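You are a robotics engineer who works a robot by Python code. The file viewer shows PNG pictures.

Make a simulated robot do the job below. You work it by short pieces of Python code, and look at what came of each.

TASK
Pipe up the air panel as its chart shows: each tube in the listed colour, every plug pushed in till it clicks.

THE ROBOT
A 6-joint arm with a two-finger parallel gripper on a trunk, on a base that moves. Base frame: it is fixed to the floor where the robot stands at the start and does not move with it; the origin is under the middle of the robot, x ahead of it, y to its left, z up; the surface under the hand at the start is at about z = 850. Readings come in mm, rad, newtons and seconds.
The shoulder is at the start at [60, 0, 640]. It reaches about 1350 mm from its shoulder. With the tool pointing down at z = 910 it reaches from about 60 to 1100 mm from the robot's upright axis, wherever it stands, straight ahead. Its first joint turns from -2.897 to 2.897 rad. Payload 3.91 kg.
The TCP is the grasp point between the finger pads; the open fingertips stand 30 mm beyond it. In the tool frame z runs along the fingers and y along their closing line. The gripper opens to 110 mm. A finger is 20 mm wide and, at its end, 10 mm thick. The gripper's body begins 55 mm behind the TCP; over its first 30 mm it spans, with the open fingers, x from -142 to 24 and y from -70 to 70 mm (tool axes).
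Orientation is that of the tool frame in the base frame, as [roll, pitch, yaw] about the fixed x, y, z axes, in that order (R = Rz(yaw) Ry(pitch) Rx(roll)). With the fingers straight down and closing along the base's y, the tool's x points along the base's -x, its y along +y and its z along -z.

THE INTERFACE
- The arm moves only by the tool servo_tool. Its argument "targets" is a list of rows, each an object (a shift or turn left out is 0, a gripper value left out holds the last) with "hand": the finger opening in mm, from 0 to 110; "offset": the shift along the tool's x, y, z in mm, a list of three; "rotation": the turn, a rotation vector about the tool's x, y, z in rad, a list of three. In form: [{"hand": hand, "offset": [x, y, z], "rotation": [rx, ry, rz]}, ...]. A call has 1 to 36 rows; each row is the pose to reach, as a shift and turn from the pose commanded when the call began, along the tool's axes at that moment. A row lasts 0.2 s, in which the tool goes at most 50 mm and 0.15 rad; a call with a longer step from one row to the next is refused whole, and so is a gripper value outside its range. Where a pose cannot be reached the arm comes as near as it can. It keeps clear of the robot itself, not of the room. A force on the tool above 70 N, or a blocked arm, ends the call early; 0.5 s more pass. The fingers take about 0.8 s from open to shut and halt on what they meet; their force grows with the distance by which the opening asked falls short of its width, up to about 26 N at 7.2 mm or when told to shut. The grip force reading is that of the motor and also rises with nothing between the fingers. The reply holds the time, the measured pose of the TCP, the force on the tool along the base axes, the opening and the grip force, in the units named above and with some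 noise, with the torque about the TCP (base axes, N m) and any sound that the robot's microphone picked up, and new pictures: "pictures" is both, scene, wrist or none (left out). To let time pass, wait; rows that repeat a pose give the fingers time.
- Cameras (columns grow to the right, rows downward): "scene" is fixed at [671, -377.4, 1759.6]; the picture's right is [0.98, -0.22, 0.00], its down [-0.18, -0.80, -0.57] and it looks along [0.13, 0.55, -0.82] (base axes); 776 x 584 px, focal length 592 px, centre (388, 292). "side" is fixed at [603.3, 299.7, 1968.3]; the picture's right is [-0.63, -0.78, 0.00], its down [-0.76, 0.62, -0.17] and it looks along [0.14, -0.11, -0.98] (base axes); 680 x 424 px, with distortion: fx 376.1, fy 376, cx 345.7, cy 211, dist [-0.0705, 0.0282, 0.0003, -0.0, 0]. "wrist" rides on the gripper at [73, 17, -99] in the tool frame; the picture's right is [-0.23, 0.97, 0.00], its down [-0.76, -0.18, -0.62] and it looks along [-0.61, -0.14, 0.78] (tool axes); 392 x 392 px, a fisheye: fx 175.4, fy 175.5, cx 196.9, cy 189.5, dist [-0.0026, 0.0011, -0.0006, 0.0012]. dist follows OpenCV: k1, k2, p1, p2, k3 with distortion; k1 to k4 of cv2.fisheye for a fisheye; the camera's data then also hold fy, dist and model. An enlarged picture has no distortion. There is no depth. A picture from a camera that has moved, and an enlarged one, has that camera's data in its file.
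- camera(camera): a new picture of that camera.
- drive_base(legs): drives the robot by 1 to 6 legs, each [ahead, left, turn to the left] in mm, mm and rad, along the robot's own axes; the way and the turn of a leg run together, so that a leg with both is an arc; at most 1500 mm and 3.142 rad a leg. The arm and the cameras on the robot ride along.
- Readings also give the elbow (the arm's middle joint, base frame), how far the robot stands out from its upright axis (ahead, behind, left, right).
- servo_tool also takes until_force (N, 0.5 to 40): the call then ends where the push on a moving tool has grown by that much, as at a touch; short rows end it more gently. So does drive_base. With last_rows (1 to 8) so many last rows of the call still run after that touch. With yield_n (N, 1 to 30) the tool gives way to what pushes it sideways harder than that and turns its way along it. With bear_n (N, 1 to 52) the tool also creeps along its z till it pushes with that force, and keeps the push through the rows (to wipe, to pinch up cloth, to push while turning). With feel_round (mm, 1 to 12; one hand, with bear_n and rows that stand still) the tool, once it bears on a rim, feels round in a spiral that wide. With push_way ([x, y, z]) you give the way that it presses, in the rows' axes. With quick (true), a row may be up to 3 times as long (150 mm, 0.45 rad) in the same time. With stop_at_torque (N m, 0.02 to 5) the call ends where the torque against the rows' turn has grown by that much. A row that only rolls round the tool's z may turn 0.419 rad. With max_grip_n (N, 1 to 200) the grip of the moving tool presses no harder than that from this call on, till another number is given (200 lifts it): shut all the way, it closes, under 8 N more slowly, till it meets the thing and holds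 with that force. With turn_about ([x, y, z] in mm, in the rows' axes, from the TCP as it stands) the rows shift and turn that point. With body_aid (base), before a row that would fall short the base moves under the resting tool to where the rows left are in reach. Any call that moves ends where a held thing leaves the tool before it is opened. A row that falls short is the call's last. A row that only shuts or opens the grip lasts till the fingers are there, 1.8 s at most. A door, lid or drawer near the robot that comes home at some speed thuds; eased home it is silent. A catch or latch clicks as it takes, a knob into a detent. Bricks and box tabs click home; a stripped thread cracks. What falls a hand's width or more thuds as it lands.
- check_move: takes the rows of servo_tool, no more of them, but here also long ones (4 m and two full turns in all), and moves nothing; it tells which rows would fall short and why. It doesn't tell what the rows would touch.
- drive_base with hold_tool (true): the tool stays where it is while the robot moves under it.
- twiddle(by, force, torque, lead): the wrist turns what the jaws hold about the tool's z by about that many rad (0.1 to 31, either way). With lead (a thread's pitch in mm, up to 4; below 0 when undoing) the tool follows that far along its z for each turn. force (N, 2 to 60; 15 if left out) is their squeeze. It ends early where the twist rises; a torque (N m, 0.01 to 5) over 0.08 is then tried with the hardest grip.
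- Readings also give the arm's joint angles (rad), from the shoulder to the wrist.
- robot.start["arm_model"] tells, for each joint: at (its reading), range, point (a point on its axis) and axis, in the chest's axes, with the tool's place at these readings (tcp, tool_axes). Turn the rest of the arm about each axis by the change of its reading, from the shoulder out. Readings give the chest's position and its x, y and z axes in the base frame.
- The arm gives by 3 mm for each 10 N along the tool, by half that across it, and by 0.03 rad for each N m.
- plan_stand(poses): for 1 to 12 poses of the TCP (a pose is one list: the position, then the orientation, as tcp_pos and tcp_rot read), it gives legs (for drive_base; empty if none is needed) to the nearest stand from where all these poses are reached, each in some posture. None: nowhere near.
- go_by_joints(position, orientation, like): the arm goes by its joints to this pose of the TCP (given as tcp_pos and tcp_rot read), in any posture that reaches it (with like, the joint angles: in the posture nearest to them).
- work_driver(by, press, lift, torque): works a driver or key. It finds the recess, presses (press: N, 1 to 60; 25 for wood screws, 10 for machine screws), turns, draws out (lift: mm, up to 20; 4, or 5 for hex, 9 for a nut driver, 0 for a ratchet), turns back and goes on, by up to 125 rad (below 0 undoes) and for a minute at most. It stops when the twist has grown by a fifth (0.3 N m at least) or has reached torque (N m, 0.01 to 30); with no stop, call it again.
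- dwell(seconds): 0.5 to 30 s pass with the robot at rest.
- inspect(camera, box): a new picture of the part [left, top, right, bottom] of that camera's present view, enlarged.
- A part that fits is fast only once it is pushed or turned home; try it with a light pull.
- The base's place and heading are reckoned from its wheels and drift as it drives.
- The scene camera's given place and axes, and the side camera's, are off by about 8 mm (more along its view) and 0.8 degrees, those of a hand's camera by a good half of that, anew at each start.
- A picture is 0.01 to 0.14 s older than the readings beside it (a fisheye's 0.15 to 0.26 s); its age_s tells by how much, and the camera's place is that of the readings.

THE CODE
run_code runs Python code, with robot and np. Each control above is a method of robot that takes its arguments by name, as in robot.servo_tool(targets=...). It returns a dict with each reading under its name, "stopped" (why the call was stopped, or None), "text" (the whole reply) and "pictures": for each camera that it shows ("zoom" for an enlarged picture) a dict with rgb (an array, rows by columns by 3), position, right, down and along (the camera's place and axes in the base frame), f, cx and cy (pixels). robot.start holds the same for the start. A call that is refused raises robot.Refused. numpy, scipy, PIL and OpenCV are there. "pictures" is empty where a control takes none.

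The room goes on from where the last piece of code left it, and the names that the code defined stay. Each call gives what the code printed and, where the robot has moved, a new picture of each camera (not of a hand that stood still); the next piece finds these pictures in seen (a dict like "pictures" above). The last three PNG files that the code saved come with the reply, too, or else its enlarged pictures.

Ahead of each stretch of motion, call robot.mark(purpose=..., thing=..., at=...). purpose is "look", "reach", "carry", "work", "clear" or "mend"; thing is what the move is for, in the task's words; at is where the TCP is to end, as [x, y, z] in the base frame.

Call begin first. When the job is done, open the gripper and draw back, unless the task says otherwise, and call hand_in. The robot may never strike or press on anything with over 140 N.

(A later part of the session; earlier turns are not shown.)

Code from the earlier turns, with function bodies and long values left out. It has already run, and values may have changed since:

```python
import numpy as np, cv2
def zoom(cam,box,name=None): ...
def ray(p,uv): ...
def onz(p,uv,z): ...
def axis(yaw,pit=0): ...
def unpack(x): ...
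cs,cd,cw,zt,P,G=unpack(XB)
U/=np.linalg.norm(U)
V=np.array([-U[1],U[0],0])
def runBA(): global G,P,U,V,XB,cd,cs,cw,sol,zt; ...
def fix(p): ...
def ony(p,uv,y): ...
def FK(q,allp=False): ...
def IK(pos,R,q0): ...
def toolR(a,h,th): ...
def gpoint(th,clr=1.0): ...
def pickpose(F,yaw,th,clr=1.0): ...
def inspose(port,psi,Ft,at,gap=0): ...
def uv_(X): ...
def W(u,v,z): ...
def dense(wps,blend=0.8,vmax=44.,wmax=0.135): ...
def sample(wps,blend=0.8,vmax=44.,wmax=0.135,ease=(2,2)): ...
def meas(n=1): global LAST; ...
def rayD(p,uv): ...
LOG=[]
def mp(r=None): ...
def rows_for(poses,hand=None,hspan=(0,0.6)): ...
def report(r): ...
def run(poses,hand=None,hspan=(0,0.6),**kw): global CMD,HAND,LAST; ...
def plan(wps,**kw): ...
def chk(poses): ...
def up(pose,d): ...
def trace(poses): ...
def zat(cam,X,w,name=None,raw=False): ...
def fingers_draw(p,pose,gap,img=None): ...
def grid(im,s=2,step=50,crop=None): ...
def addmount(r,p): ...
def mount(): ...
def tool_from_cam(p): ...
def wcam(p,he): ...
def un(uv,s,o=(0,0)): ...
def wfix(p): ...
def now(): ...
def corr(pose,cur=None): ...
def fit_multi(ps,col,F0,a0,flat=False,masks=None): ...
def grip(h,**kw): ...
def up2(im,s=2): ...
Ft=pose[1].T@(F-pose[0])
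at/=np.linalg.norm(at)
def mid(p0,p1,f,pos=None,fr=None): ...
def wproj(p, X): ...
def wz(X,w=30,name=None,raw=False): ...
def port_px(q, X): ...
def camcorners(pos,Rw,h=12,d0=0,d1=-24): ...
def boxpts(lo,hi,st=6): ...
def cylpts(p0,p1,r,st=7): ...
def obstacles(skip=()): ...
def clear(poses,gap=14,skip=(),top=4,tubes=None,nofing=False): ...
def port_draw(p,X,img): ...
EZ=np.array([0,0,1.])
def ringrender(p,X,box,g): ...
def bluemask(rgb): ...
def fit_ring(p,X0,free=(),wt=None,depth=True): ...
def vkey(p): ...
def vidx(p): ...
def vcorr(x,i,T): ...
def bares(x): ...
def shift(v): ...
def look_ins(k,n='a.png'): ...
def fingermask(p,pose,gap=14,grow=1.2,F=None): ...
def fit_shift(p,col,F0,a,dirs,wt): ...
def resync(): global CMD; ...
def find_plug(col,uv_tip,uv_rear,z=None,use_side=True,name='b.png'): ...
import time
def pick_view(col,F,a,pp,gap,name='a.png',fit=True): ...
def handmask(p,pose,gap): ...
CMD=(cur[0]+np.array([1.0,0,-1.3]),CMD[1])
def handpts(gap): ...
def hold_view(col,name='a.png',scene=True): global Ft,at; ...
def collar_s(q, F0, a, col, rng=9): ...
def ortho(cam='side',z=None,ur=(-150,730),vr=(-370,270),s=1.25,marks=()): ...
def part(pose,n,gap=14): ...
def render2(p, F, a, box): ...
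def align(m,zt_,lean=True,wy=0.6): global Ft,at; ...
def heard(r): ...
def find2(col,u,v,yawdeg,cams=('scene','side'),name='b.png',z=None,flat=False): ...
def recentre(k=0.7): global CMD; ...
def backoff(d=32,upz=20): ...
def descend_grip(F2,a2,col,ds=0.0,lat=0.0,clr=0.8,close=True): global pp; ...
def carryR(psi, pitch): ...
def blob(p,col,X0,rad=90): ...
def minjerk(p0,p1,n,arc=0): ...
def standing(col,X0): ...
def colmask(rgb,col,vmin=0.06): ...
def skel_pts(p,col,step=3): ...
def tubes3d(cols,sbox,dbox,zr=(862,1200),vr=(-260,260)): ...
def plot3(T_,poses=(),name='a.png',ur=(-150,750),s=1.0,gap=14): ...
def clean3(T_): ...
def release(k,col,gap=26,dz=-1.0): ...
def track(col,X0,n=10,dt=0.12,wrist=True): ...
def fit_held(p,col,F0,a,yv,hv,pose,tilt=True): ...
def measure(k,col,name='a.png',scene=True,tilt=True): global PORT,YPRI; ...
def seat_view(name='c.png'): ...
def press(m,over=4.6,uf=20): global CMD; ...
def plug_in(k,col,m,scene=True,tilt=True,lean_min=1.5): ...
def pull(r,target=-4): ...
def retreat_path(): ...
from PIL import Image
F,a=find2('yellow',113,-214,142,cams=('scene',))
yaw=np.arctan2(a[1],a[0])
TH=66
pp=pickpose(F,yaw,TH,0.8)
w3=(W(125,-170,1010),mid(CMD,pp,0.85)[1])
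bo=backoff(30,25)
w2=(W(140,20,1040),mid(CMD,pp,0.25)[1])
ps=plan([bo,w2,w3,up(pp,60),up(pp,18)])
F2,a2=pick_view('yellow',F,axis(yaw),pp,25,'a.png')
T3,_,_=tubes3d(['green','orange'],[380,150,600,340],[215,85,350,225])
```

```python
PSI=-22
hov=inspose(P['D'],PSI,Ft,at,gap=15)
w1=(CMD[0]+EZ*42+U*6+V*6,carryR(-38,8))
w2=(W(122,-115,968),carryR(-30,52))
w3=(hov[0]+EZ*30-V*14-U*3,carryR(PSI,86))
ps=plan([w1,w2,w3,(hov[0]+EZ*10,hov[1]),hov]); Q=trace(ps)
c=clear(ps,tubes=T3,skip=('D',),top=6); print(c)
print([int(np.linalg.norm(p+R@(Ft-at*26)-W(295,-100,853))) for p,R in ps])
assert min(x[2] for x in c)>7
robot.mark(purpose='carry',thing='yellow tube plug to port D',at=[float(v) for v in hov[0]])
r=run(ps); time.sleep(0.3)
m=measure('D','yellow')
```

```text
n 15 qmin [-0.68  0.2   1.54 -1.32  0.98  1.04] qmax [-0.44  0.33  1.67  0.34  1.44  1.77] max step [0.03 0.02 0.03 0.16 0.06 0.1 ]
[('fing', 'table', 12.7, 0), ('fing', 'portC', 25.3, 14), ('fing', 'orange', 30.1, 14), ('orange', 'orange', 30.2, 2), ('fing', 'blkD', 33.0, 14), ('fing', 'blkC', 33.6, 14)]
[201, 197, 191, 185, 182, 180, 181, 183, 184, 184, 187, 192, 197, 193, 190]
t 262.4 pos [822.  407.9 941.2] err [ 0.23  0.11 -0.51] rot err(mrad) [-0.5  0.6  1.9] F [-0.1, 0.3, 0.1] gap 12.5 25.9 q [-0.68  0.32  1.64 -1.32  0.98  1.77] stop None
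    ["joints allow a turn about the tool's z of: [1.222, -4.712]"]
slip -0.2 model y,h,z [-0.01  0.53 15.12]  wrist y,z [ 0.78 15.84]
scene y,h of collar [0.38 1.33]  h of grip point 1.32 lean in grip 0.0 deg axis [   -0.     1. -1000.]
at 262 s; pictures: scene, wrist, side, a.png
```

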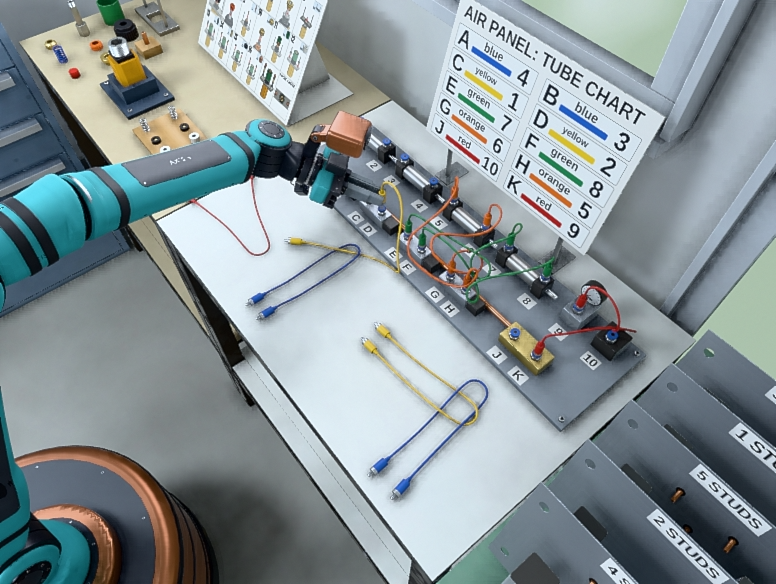

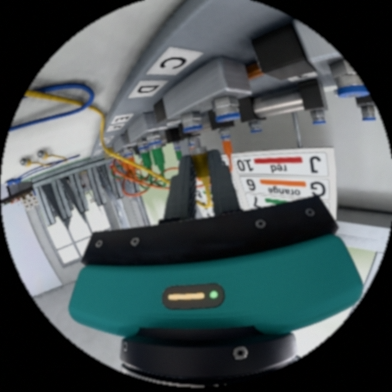

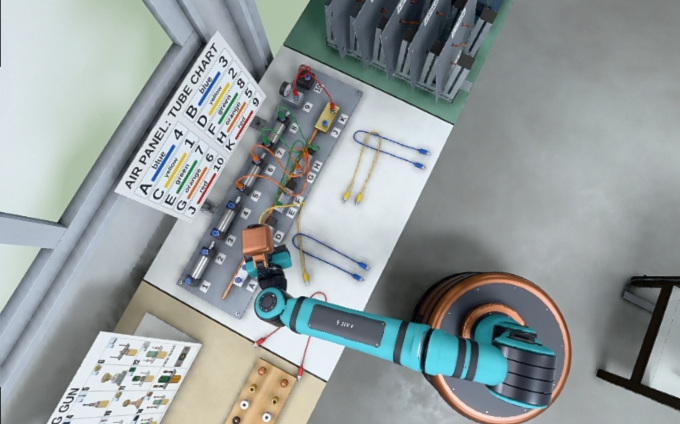

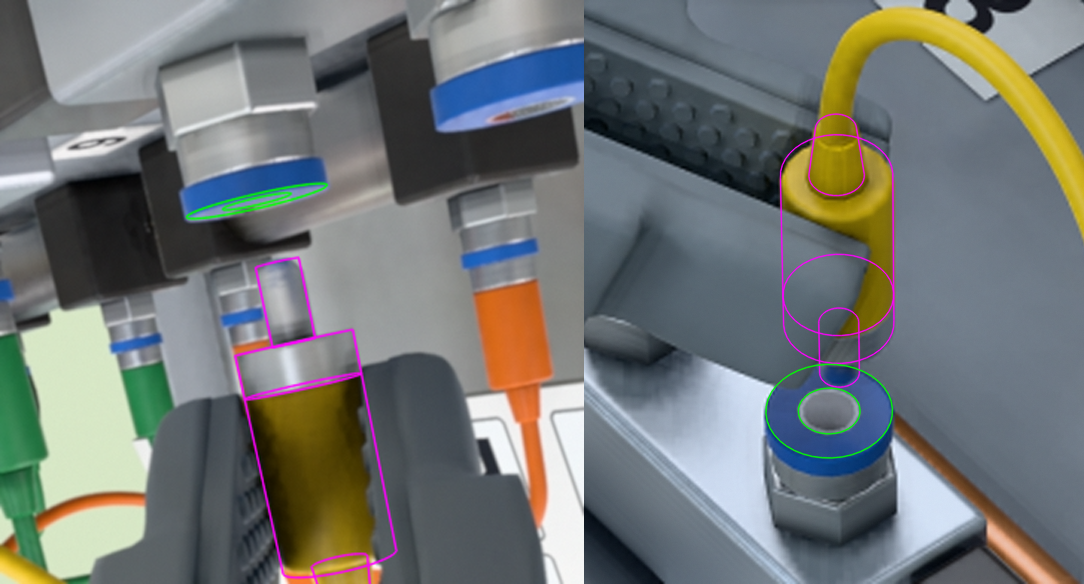

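```python
m,r=plug_in('D','yellow',m)
```

```text
t 263.3 pos [820.5 406.8 936.4] err [ 0.15 -1.   -0.47] rot err(mrad) [-1.2  0.9  0.1] F [-0.4, -0.2, -0.4] gap 12.5 25.9 q [-0.68  0.32  1.64 -1.32  0.97  1.78] stop None
    ["joints allow a turn about the tool's z of: [1.222, -4.712]"]
slip 0.0 model y,h,z [-1.46 -0.93 11.01]  wrist y,z [-0.48 11.53]
scene y,h of collar [-0.91 -0.02]  h of grip point -0.02 lean in grip 0.0 deg axis [   -2.    -0. -1000.]
t 265.5 pos [820.1 408.  926.9] err [-0.54 -0.48  6.16] rot err(mrad) [-3.  -8.1 -1.1] F [0.4, 0.8, 12.6] gap 12.6 26.1 q [-0.69  0.33  1.66 -1.35  0.97  1.81] stop None
    ["joints allow a turn about the tool's z of: [1.047, -4.712]", 'heard: snap']
torque [-0.12, -0.26, -0.05]
t 266.2 pos [820.5 408.  927.2] err [-0.14 -0.48 -1.19] rot err(mrad) [-0.8  2.9 -0.8] F [-2.7, -0.5, -0.1] gap 12.6 25.5 q [-0.68  0.33  1.66 -1.33  0.97  1.8 ] stop None
    ["joints allow a turn about the tool's z of: [1.222, -4.712]"]
pull: rose 1.0 for 7.7 commanded
at 266 s; pictures: scene, wrist, side, b.png, c.png
```

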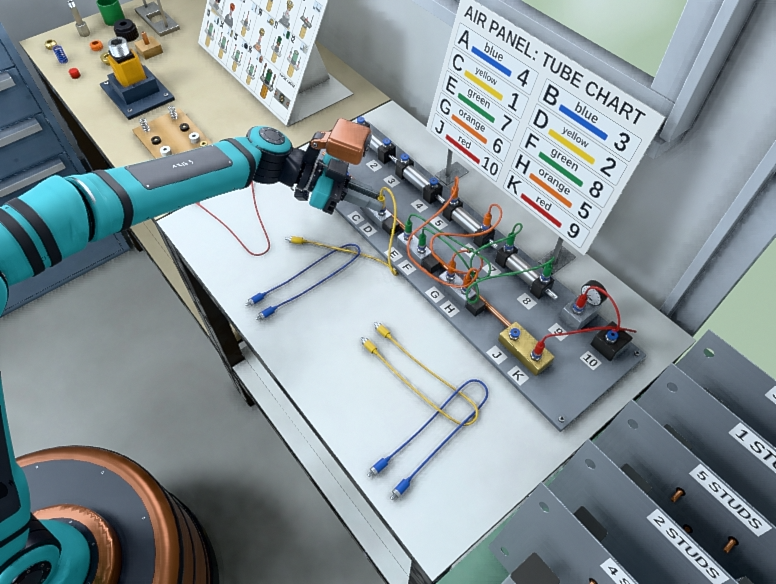

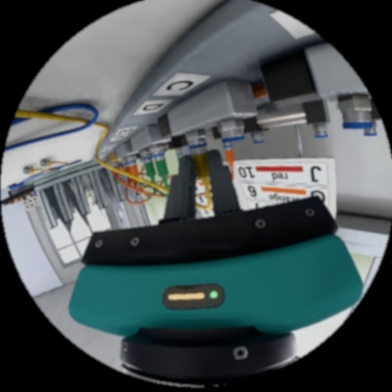

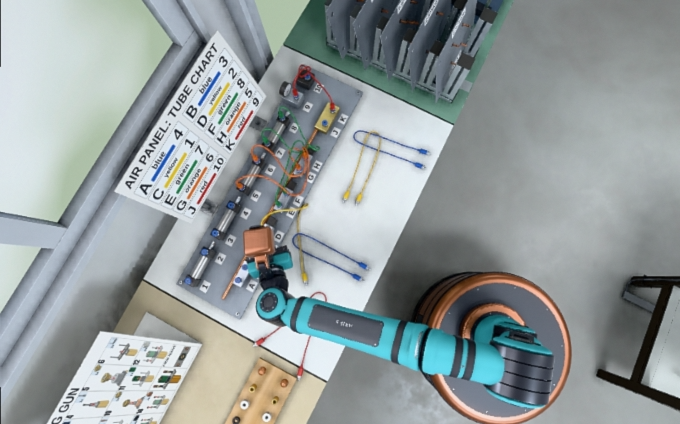

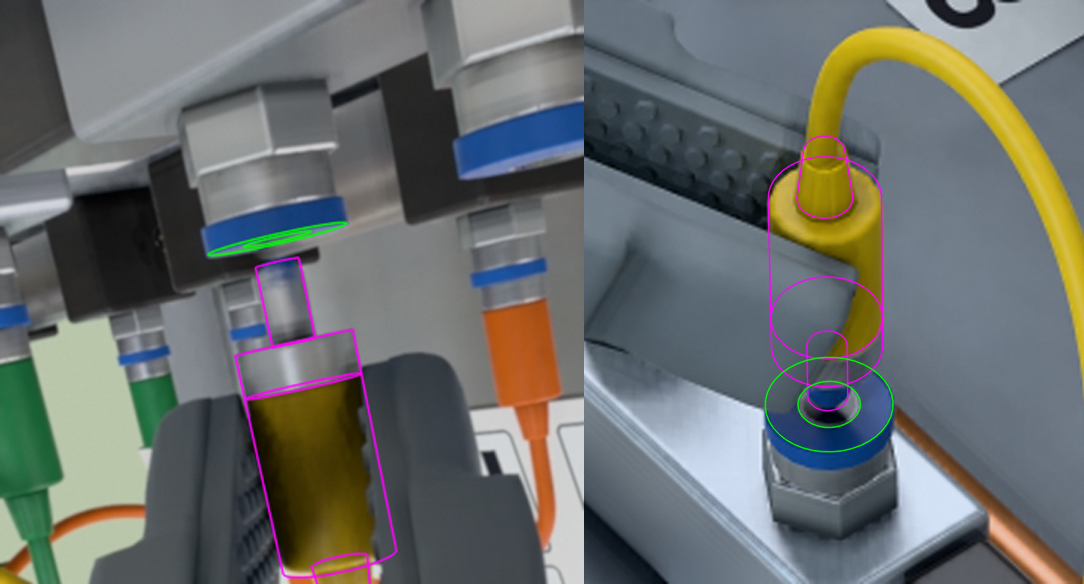

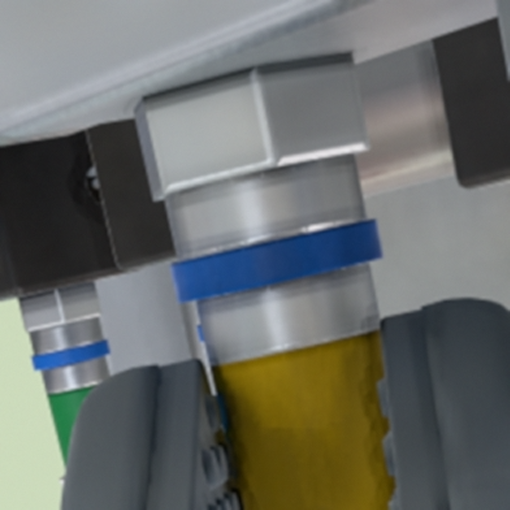

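```python
F,a=find2('blue',199,-294,-156); F[2]=zt+7
yaw=np.arctan2(a[1],a[0]); TH=66
pp=pickpose(F,yaw,TH,0.8)
print(clear([pp],gap=25,top=5))
T3,_,_=tubes3d(['green','orange','yellow'],[280,150,600,340],[215,85,380,300])
bo=backoff(32,18)
w2=(W(150,-150,985),mid(CMD,pp,0.45)[1])
ps=plan([bo,w2,up(pp,60),up(pp,18)]); Q=trace(ps)
print(clear(ps,gap=25,skip=('D',),tubes=T3,top=8))
plot3(T3,[ps[5],ps[10]])
```

```text
F [580.77 237.05 857.32] uv [ 197.83 -307.74  857.32] yaw -156.7 pitch -0.1
[('fing', 'table', 0.8, 0), ('orange', 'table', 22.1, 0)]
n 17 qmin [-0.71  0.13  1.62 -1.32  0.95  0.02] qmax [-0.42  0.32  1.72  0.01  1.72  1.79] max step [0.03 0.04 0.03 0.16 0.09 0.19]
[('box', 'orange', -0.2, 2), ('orange', 'orange', -0.1, 0), ('body', 'orange', 2.5, 0), ('fing', 'portC', 13.0, 0), ('fing', 'table', 18.8, 16), ('neck', 'orange', 21.9, 0), ('fing', 'blkC', 26.3, 0), ('fing', 'blkD', 26.3, 0)]
at 266 s; pictures: b.png, a.png
```

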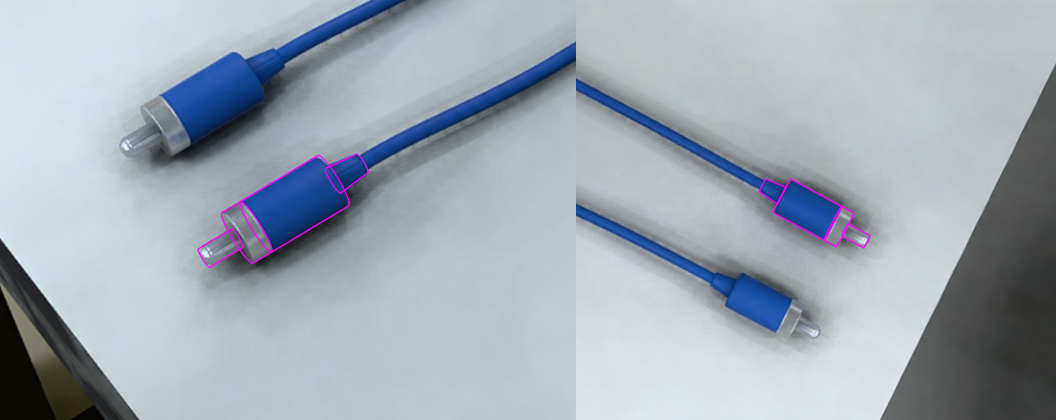

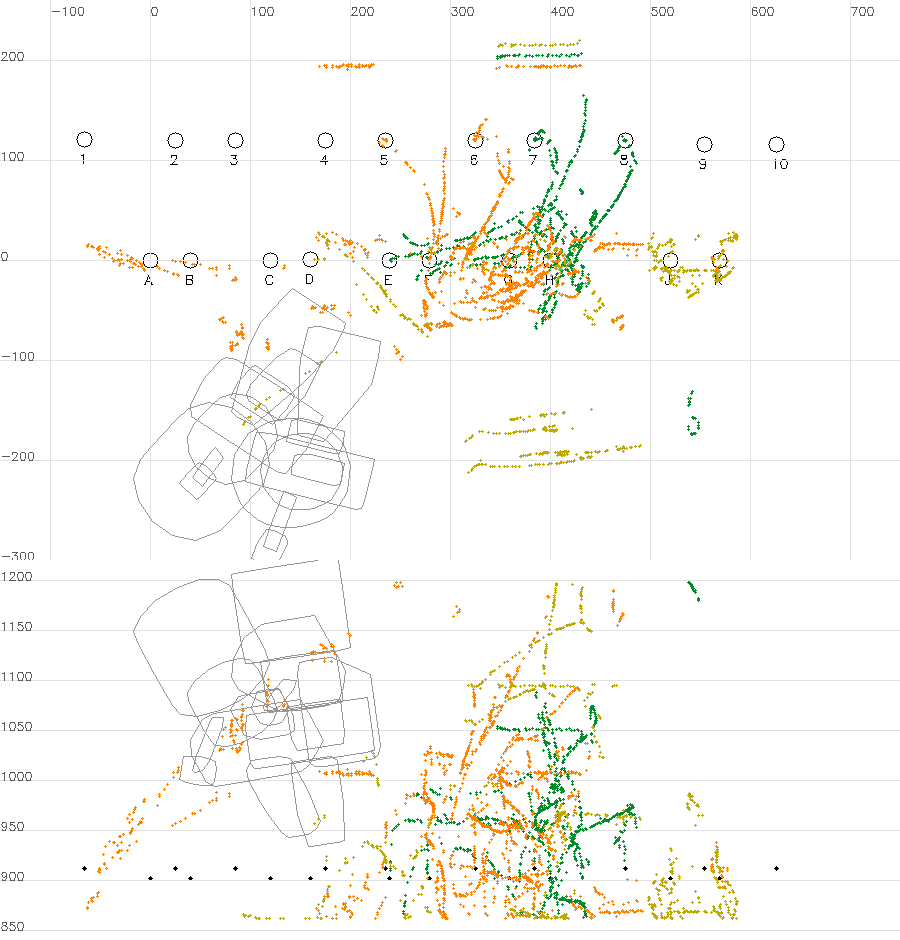

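```python
release('D','yellow',gap=25)
bo=backoff(32,18)
ps=plan([bo,w2,up(pp,60),up(pp,18)])
print(clear(ps,gap=25,skip=('D',),top=4))
robot.mark(purpose='reach',thing='blue tube plug',at=[float(v) for v in pp[0]])
r=run(ps)
F2,a2=pick_view('blue',F,axis(yaw),pp,25,'a.png')
```

```text
t 267.0 pos [820.  409.5 926.9] err [-0.64  1.02 -0.49] rot err(mrad) [-3.8 -1.3 -2.6] F [-0.5, -0.4, 0.0] gap 25.3 0.0 q [-0.69  0.32  1.66 -1.34  0.98  1.8 ] stop None
    ["joints allow a turn about the tool's z of: [1.222, -4.712]"]
[('fing', 'portC', 11.6, 0), ('fing', 'table', 18.8, 16), ('fing', 'blkC', 25.0, 0), ('fing', 'blkD', 25.0, 0)]
t 271.0 pos [604.1 246.1 900.7] err [ 0.7  -0.68  0.23] rot err(mrad) [-1.8 -1.7  3.3] F [0.6, -0.1, -0.2] gap 25.3 0.1 q [-0.42  0.16  1.72  0.01  1.67  0.01] stop None
    ["joints allow a turn about the tool's z of: [2.967, -2.967]"]
wrist sees plug at [-0.77 -1.06  0.  ] yaw 0.1
at 271 s; pictures: scene, wrist, side, a.png
```

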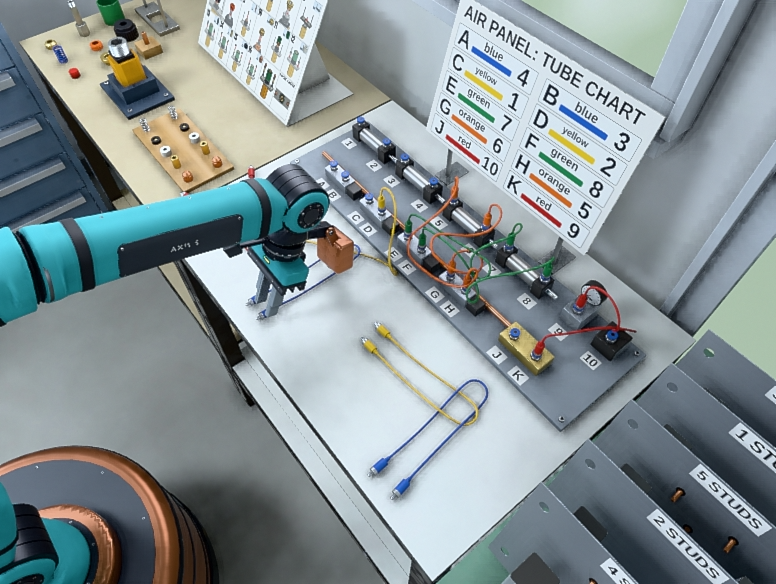

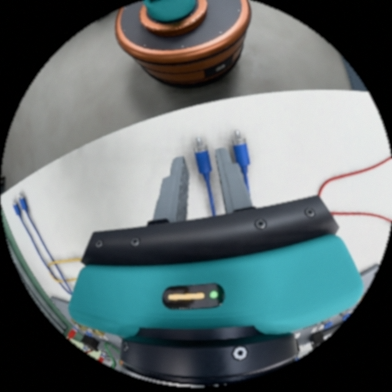

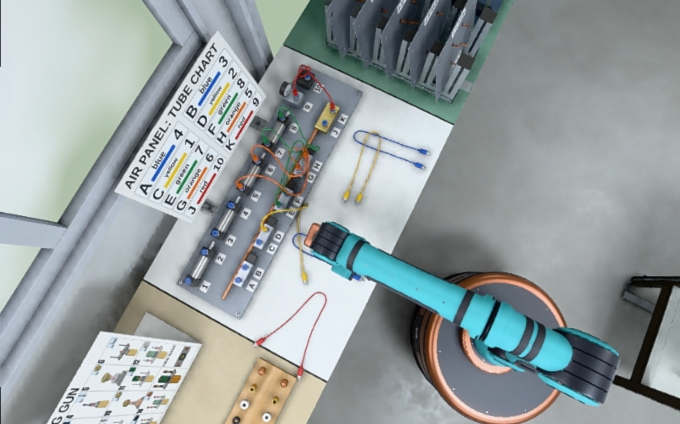

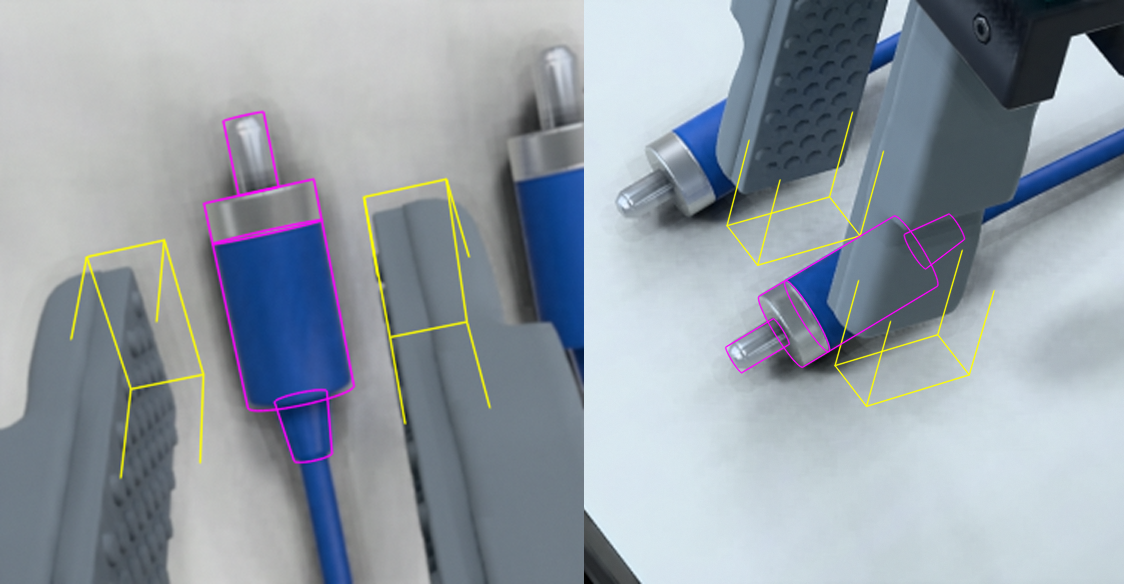

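```python
r=descend_grip(F2,a2,'blue',ds=0.7,clr=0.7)
assert 11<r['gripper_opening']<14 if 'gripper_opening' in r else True
top=(W(140,-255,1150),carryR(12,35))
ps=plan([(CMD[0]+EZ*50,carryR(23,4)),top],vmax=36); Q=trace(ps); print(clear(ps,top=3))
robot.mark(purpose='carry',thing='blue tube out from under the yellow tube, to port A',at=[float(v) for v in P['A']+[0,0,40]])
r=run(ps); time.sleep(0.3)
Image.fromarray(zat('scene',W(150,-200,930),200)['rgb']).save('b.png')
```

```text
t 272.2 pos [603.3 246.5 881.6] err [ 0.52 -0.38 -0.35] rot err(mrad) [-2.7 -2.1  1.3] F [0.1, 0.0, -0.4] gap 25.3 0.0 q [-0.43  0.17  1.75  0.01  1.64  0.02] stop None
    ["joints allow a turn about the tool's z of: [2.967, -2.967]"]
t 272.8 pos [603.8 246.5 881.3] err [ 1.02 -0.38 -0.65] rot err(mrad) [-2.7 -2.1  1.3] F [-0.1, 0.9, 0.4] gap 12.8 26.1 q [-0.42  0.17  1.75  0.01  1.64  0.02] stop None
    ['mean force: [-0.45, 0.12, 0.41]', "joints allow a turn about the tool's z of: [2.967, -2.967]"]
s 0.3999999999999666 Ft [12.54  0.   33.39] nominal [12.15  0.   33.29] theta 66.0153826788829
n 10 qmin [-0.54  0.01  1.42 -0.06  1.52  0.02] qmax [-0.42  0.17  1.74  0.01  1.65  0.33] max step [0.02 0.03 0.05 0.02 0.02 0.05]
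[('fing', 'table', 11.8, 0), ('orange', 'table', 35.5, 0)]
t 275.6 pos [ 605.8  311.  1150.8] err [ 0.75 -0.45  0.8 ] rot err(mrad) [-3.2  2.7 -0.3] F [0.2, -1.3, -0.5] gap 12.8 26.4 q [-0.54  0.01  1.42 -0.06  1.53  0.33] stop None
    ["joints allow a turn about the tool's z of: [2.618, -3.316]"]
at 276 s; pictures: scene, wrist, side, a.png, b.png
```

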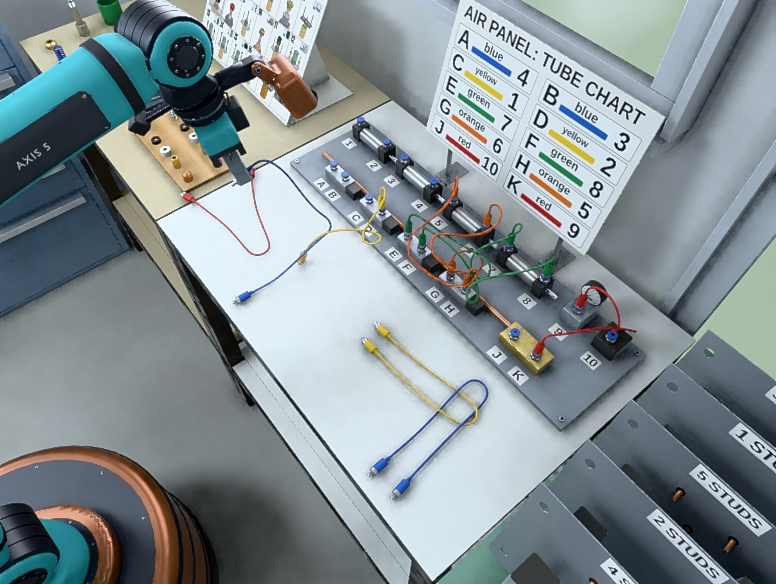

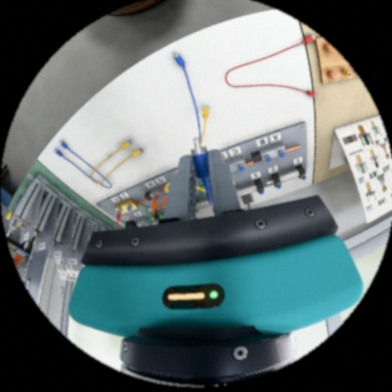

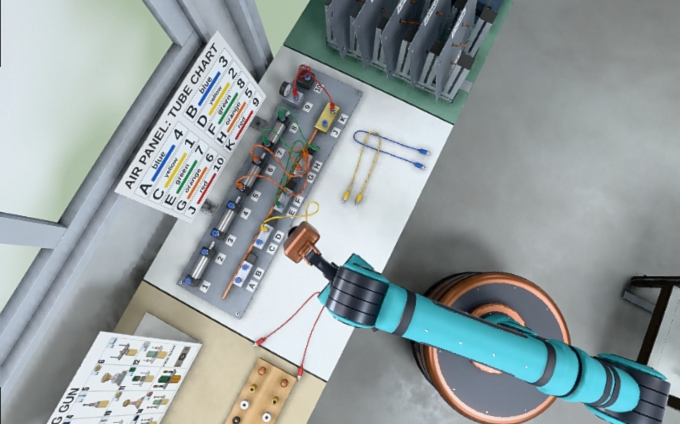

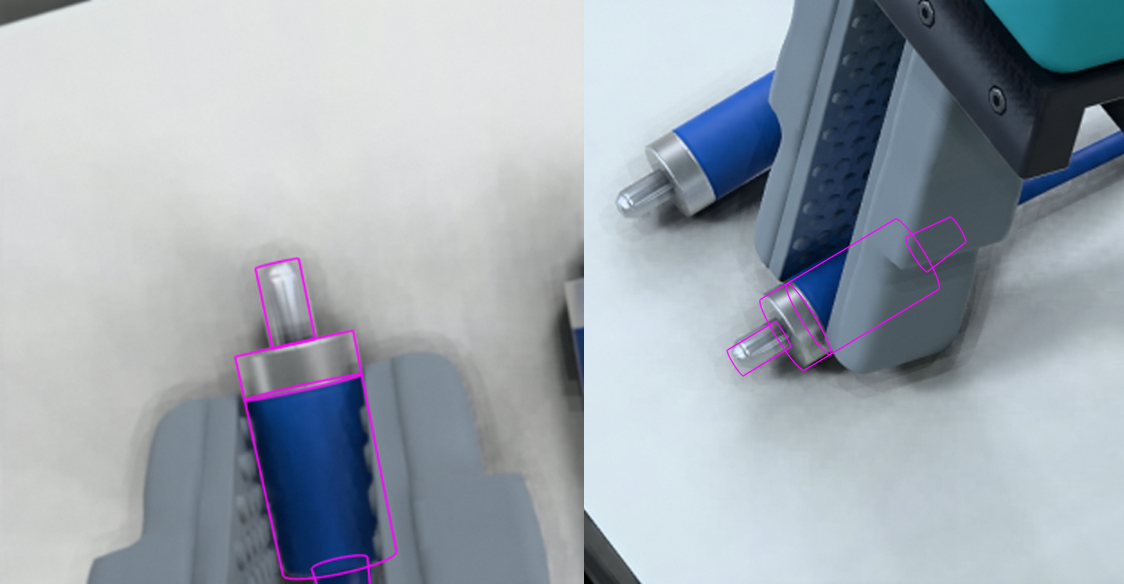

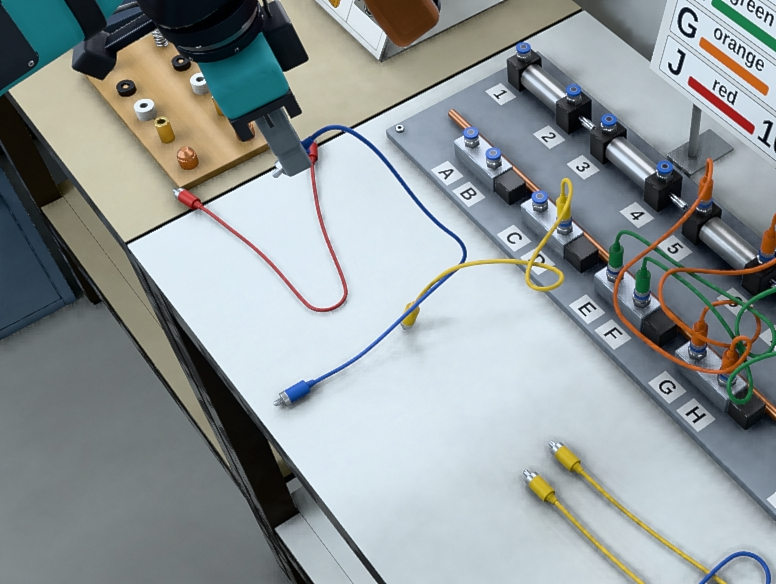

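```python
Image.fromarray(up2(zoom('scene',[285,195,395,280])['rgb'],1.4)).save('a.png')
Image.fromarray(up2(zoom('wrist',[160,40,250,160])['rgb'],2)).save('b.png')
Image.fromarray(up2(zoom('side',[250,185,350,275])['rgb'],1.4)).save('c.png')
```

```text
at 279 s; pictures: a.png, b.png, c.png
```

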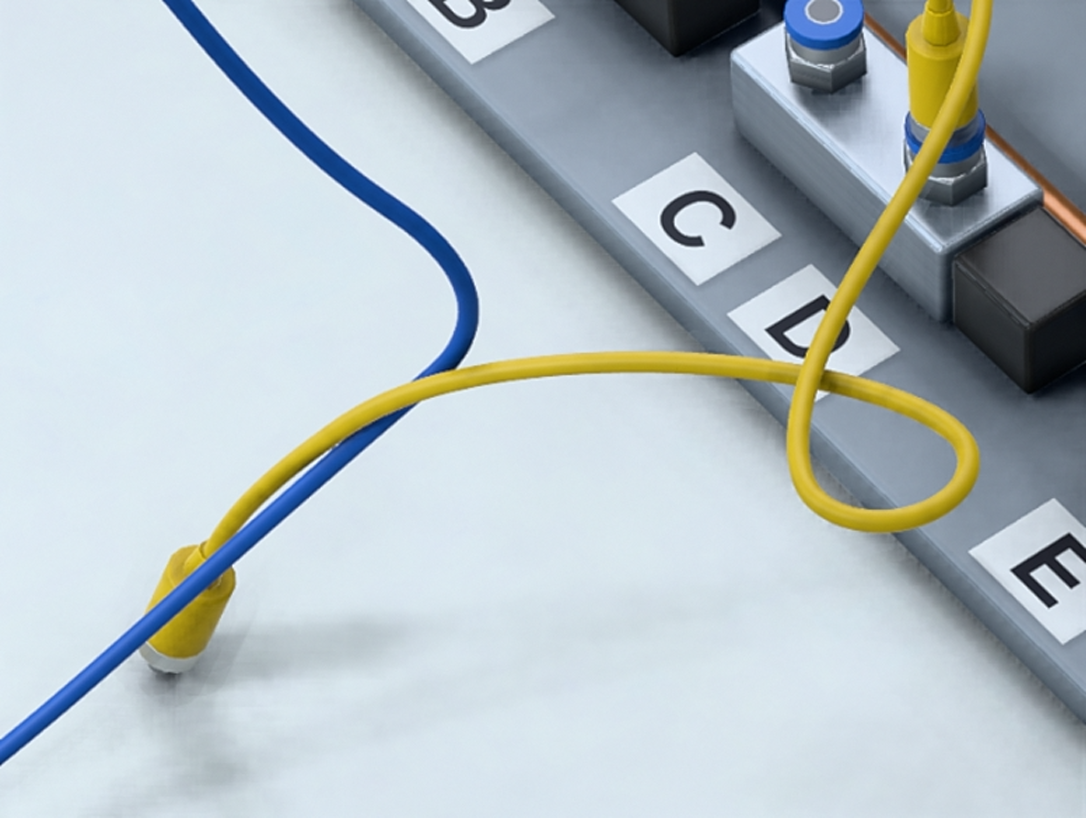

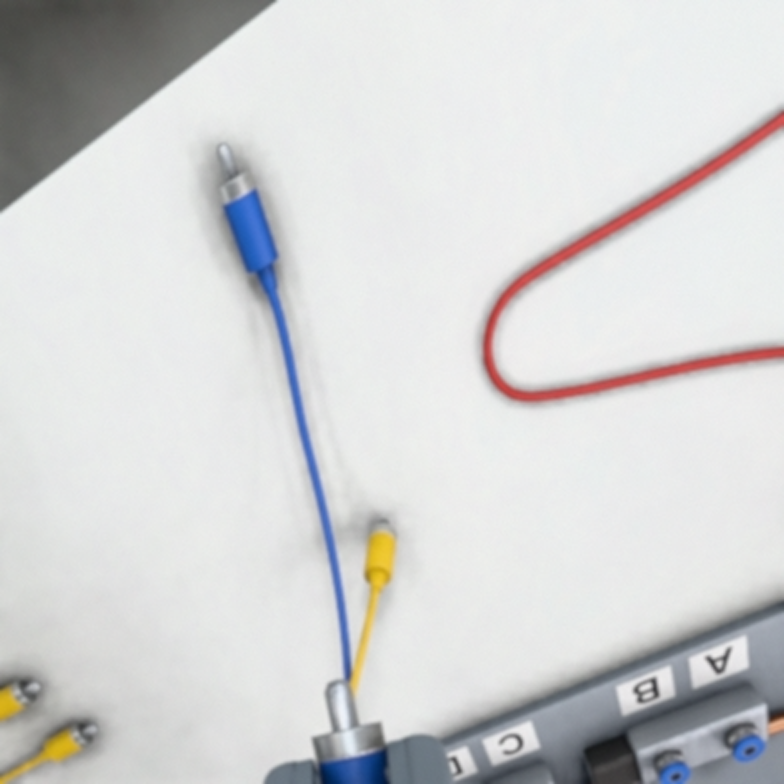

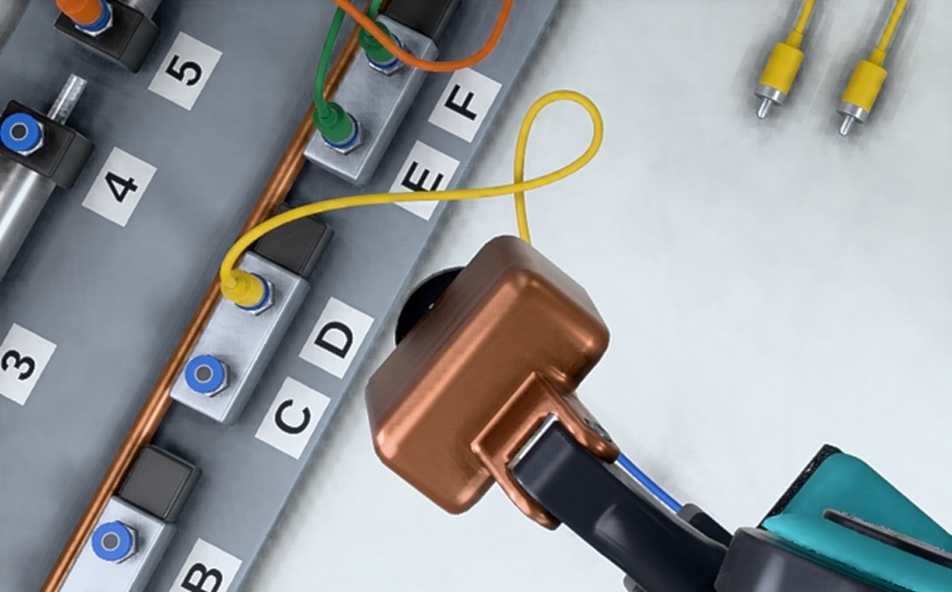

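```python
top2=(W(135,-180,1300),carryR(8,45))
ps=plan([(W(142,-195,1205),carryR(10,40)),top2],vmax=26); Q=trace(ps)
r=run(ps); time.sleep(0.5)
Image.fromarray(zat('scene',W(150,-170,930),170)['rgb']).save('b.png')
```

```text
n 9 qmin [-0.56  0.02  0.92 -0.15  1.53  0.33] qmax [-0.54  0.2   1.4  -0.07  1.68  0.38] max step [0.01 0.03 0.08 0.01 0.03 0.01]
t 283.2 pos [ 671.8  347.4 1299.2] err [ 0.44  0.54 -0.8 ] rot err(mrad) [0.  3.8 0.2] F [0.0, 0.4, -0.6] gap 12.9 26.0 q [-0.56  0.19  0.93 -0.14  1.68  0.38] stop None
    ["joints allow a turn about the tool's z of: [2.618, -3.316]"]
at 284 s; pictures: scene, wrist, side, b.png
```

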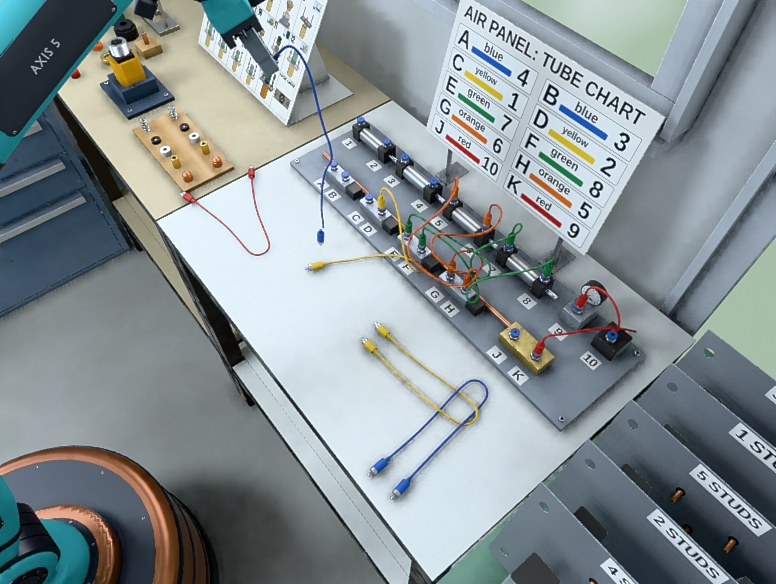

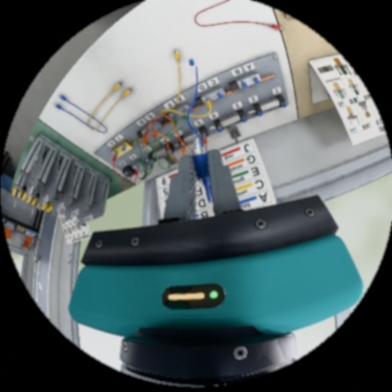

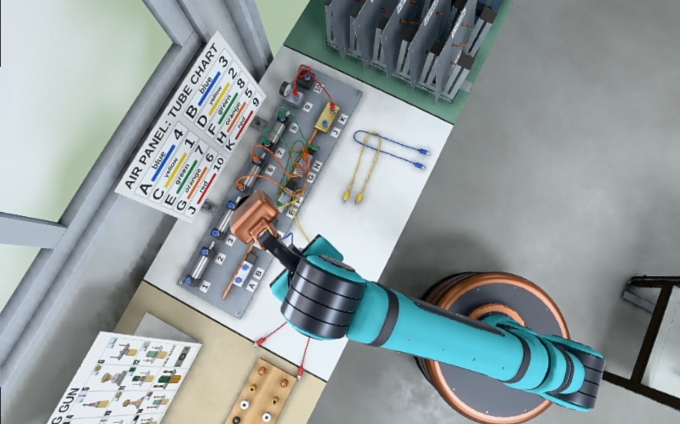

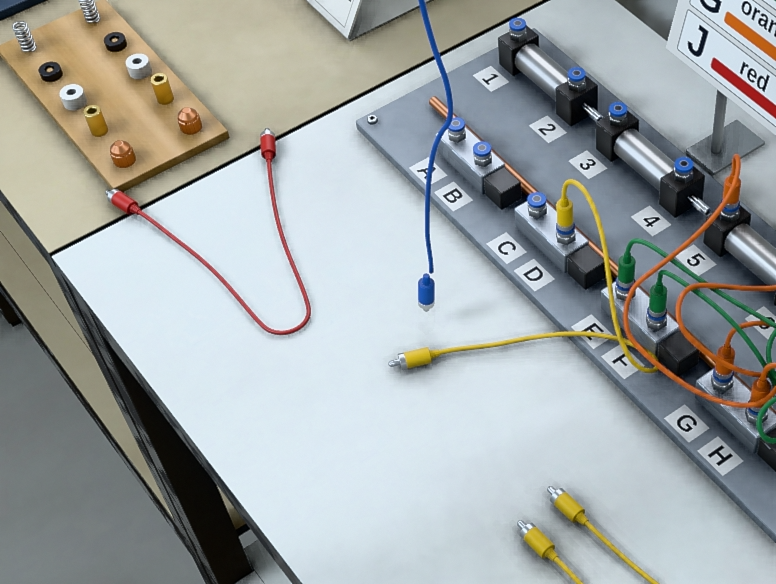

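```python
qs=fix(robot.camera(camera='scene')['pictures']['scene']); qw=robot.camera(camera='wrist')['pictures']['wrist']
z1=zoom('scene',[290,205,360,265]); z2=zoom('wrist',[165,35,225,95])
Image.fromarray(np.hstack([z1['rgb'][:,:,:],cv2.resize(z2['rgb'],(z1['rgb'].shape[0],)*2)])).save('a.png'); print(z1['rgb'].shape,z2['rgb'].shape)
print([ (c[0],uv_(c[0]).round(0)) for c,_ in LOG[-3:]])
```

```text
(584, 776, 3) (392, 392, 3)
[(array([602.78, 246.88, 881.95]), array([ 198., -284.,  882.])), (array([ 605.05,  311.45, 1150.  ]), array([ 140., -255., 1150.])), (array([ 671.36,  346.86, 1300.  ]), array([ 135., -180., 1300.]))]
at 286 s; pictures: a.png
```

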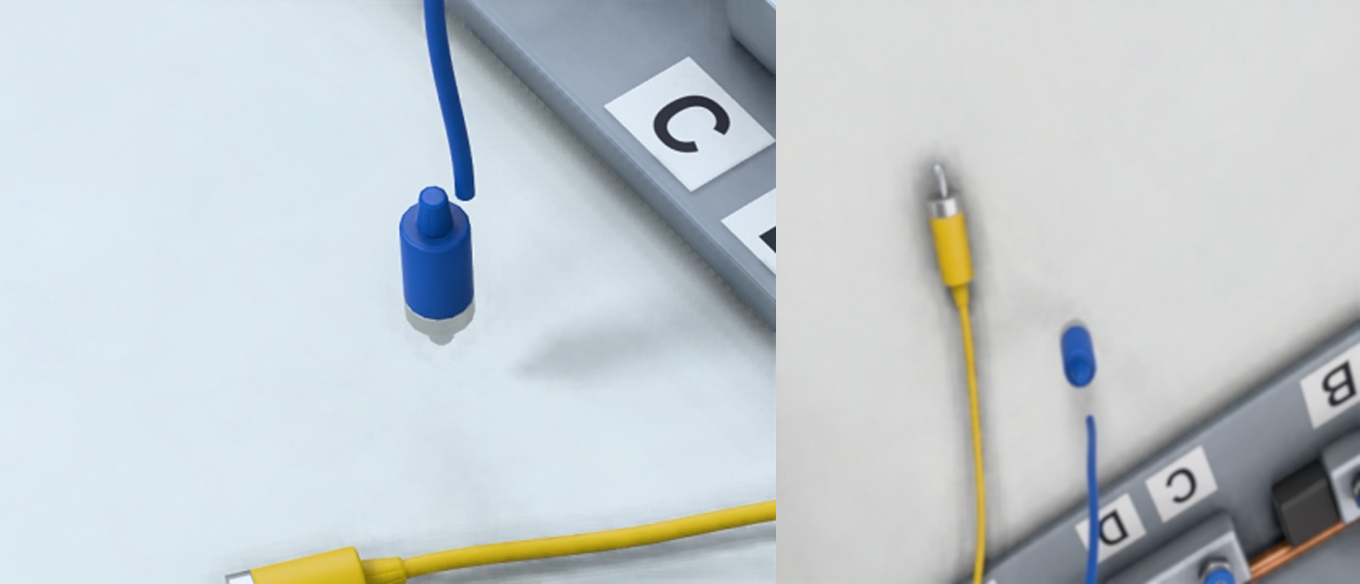

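```python
L=[]
for i in range(8):
    p=fix(zoom('scene',[285,200,365,270])); c=blob(p,'blue',W(135,-140,900),60)
    if c is not None:
        d=ray(p,c); 
        L.append([uv_(onz(p,c,z)).round(0) for z in (890,910)])
    time.sleep(0.17)
for l in L: print(l)
def tri(pa,ca,pb,cb):
    da,db=ray(pa,ca),ray(pb,cb); A=np.array([da,-db]).T; t=np.linalg.lstsq(A,pb['position']-pa['position'],rcond=None)[0]
    return 0.5*(pa['position']+da*t[0]+pb['position']+db*t[1])
print(uv_(tri(fix(z1),(437,265),wfix(z2),(302*392/584,355*392/584))), uv_(tri(fix(z1),(465,195),wfix(z2),(314*392/584,418*392/584))))
Image.fromarray(p['rgb']).save('a.png')
```

```text
[array([ 149., -111.,  890.]), array([ 164., -119.,  910.])]
[array([ 151., -112.,  890.]), array([ 166., -121.,  910.])]
[array([ 151., -115.,  890.]), array([ 166., -123.,  910.])]
[array([ 150., -115.,  890.]), array([ 164., -123.,  910.])]
[array([ 149., -113.,  890.]), array([ 164., -121.,  910.])]
[array([ 150., -111.,  890.]), array([ 164., -120.,  910.])]
[array([ 150., -112.,  890.]), array([ 165., -121.,  910.])]
[array([ 150., -114.,  890.]), array([ 165., -122.,  910.])]
[ 138.11 -112.17  887.93] [ 141.7  -101.88  908.35]
at 291 s; pictures: a.png
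```

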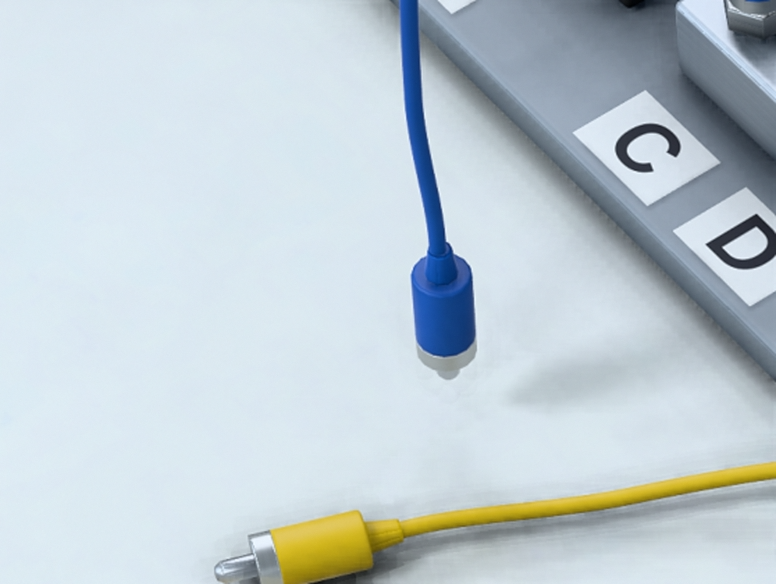

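```python
PSI=-20
hov=inspose(P['A'],PSI,Ft,at,gap=15)
print(clear([hov,inspose(P['A'],PSI,Ft,at,gap=-2)],skip=('A',),gap=25))
p1=(W(92,-345,1296),carryR(8,45))
ps1=minjerk(CMD,p1,12,arc=12)
ps2=sample([p1,(W(90,-335,1258),carryR(8,45)),(W(55,-195,1215),carryR(0,55)),(W(8,-70,1110),carryR(-12,72)),(hov[0]+EZ*55-V*6,carryR(PSI,88))],vmax=38)
Q=trace(ps1+ps2); print(clear(ps2,skip=('A',),top=3))
r=run(ps1+ps2); time.sleep(0.3)
Image.fromarray(zat('scene',W(90,-150,900),190)['rgb']).save('b.png')
```

```text
[('fing', 'blkA', 15.7, 1), ('fing', 'blkB', 16.9, 1), ('fing', 'portB', 17.6, 1), ('fing', 'pipe', 21.3, 1)]
n 27 qmin [-0.87 -0.09  0.91 -1.18  1.13  0.38] qmax [-0.56  0.38  1.44 -0.15  1.7   1.65] max step [0.02 0.05 0.05 0.13 0.06 0.14]
[]
t 296.6 pos [750.7 550.9 997.3] err [0.16 0.73 0.79] rot err(mrad) [ 0.1 -1.9 -1.1] F [0.6, -0.4, 0.8] gap 12.8 26.5 q [-0.87  0.36  1.45 -1.18  1.15  1.65] stop None
    ["joints allow a turn about the tool's z of: [1.222, -4.538]"]
at 297 s; pictures: scene, wrist, side, b.png
```

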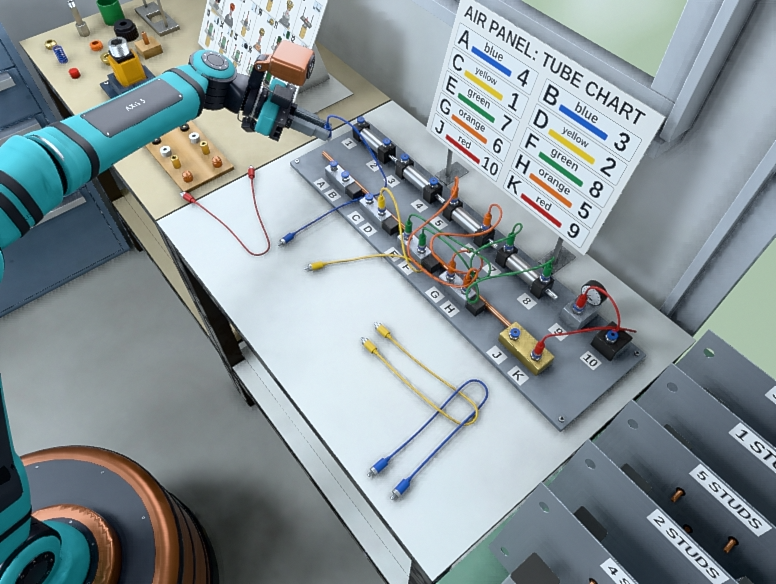

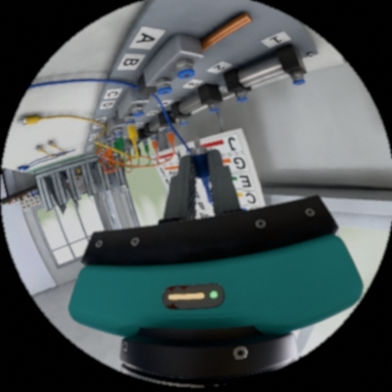

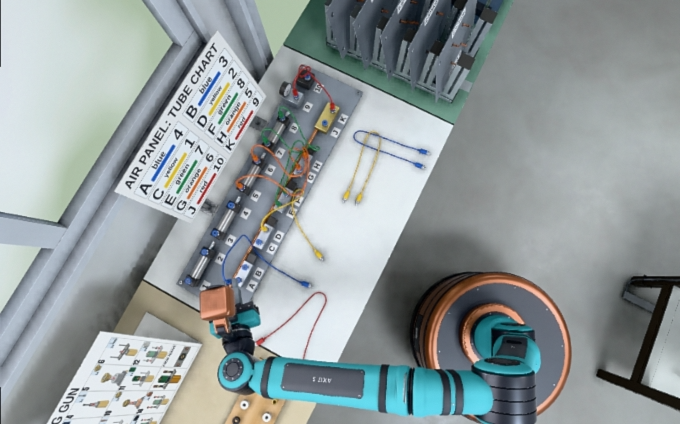

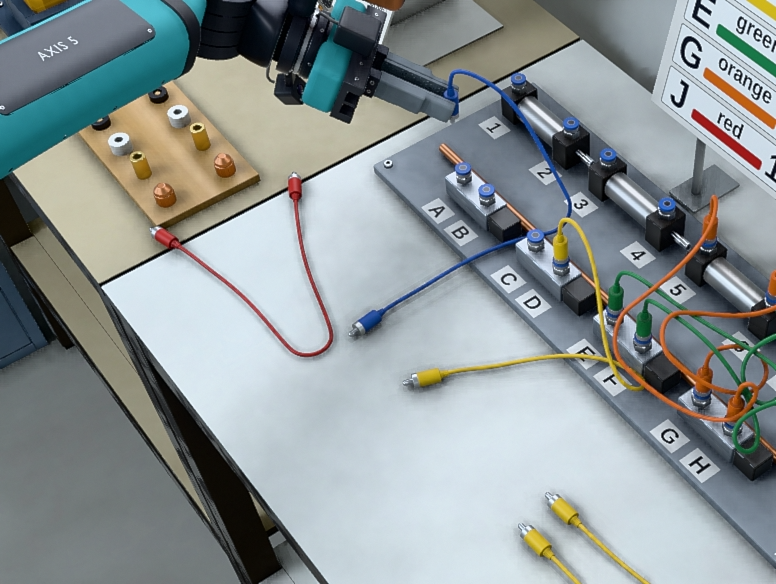

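```python
recentre()
ps=plan([(hov[0]+EZ*14,hov[1]),hov]); r=run(ps); time.sleep(0.3)
m=measure('A','blue')
```

```text
t 298.2 pos [755.9 550.3 941.2] err [-0.11 -2.34 -0.31] rot err(mrad) [3.2 3.3 0.7] F [-0.2, -0.8, -0.5] gap 12.8 26.0 q [-0.87  0.39  1.52 -1.26  1.12  1.77] stop None
    ["joints allow a turn about the tool's z of: [1.222, -4.712]"]
slip -0.2 model y,h,z [-0.86 -0.38 15.5 ]  wrist y,z [-0.85 16.07]
scene y,h of collar [-1.41  0.7 ]  h of grip point 0.86 lean in grip -0.6 deg axis [  -12.     7. -1000.]
at 298 s; pictures: scene, wrist, side, a.png
```

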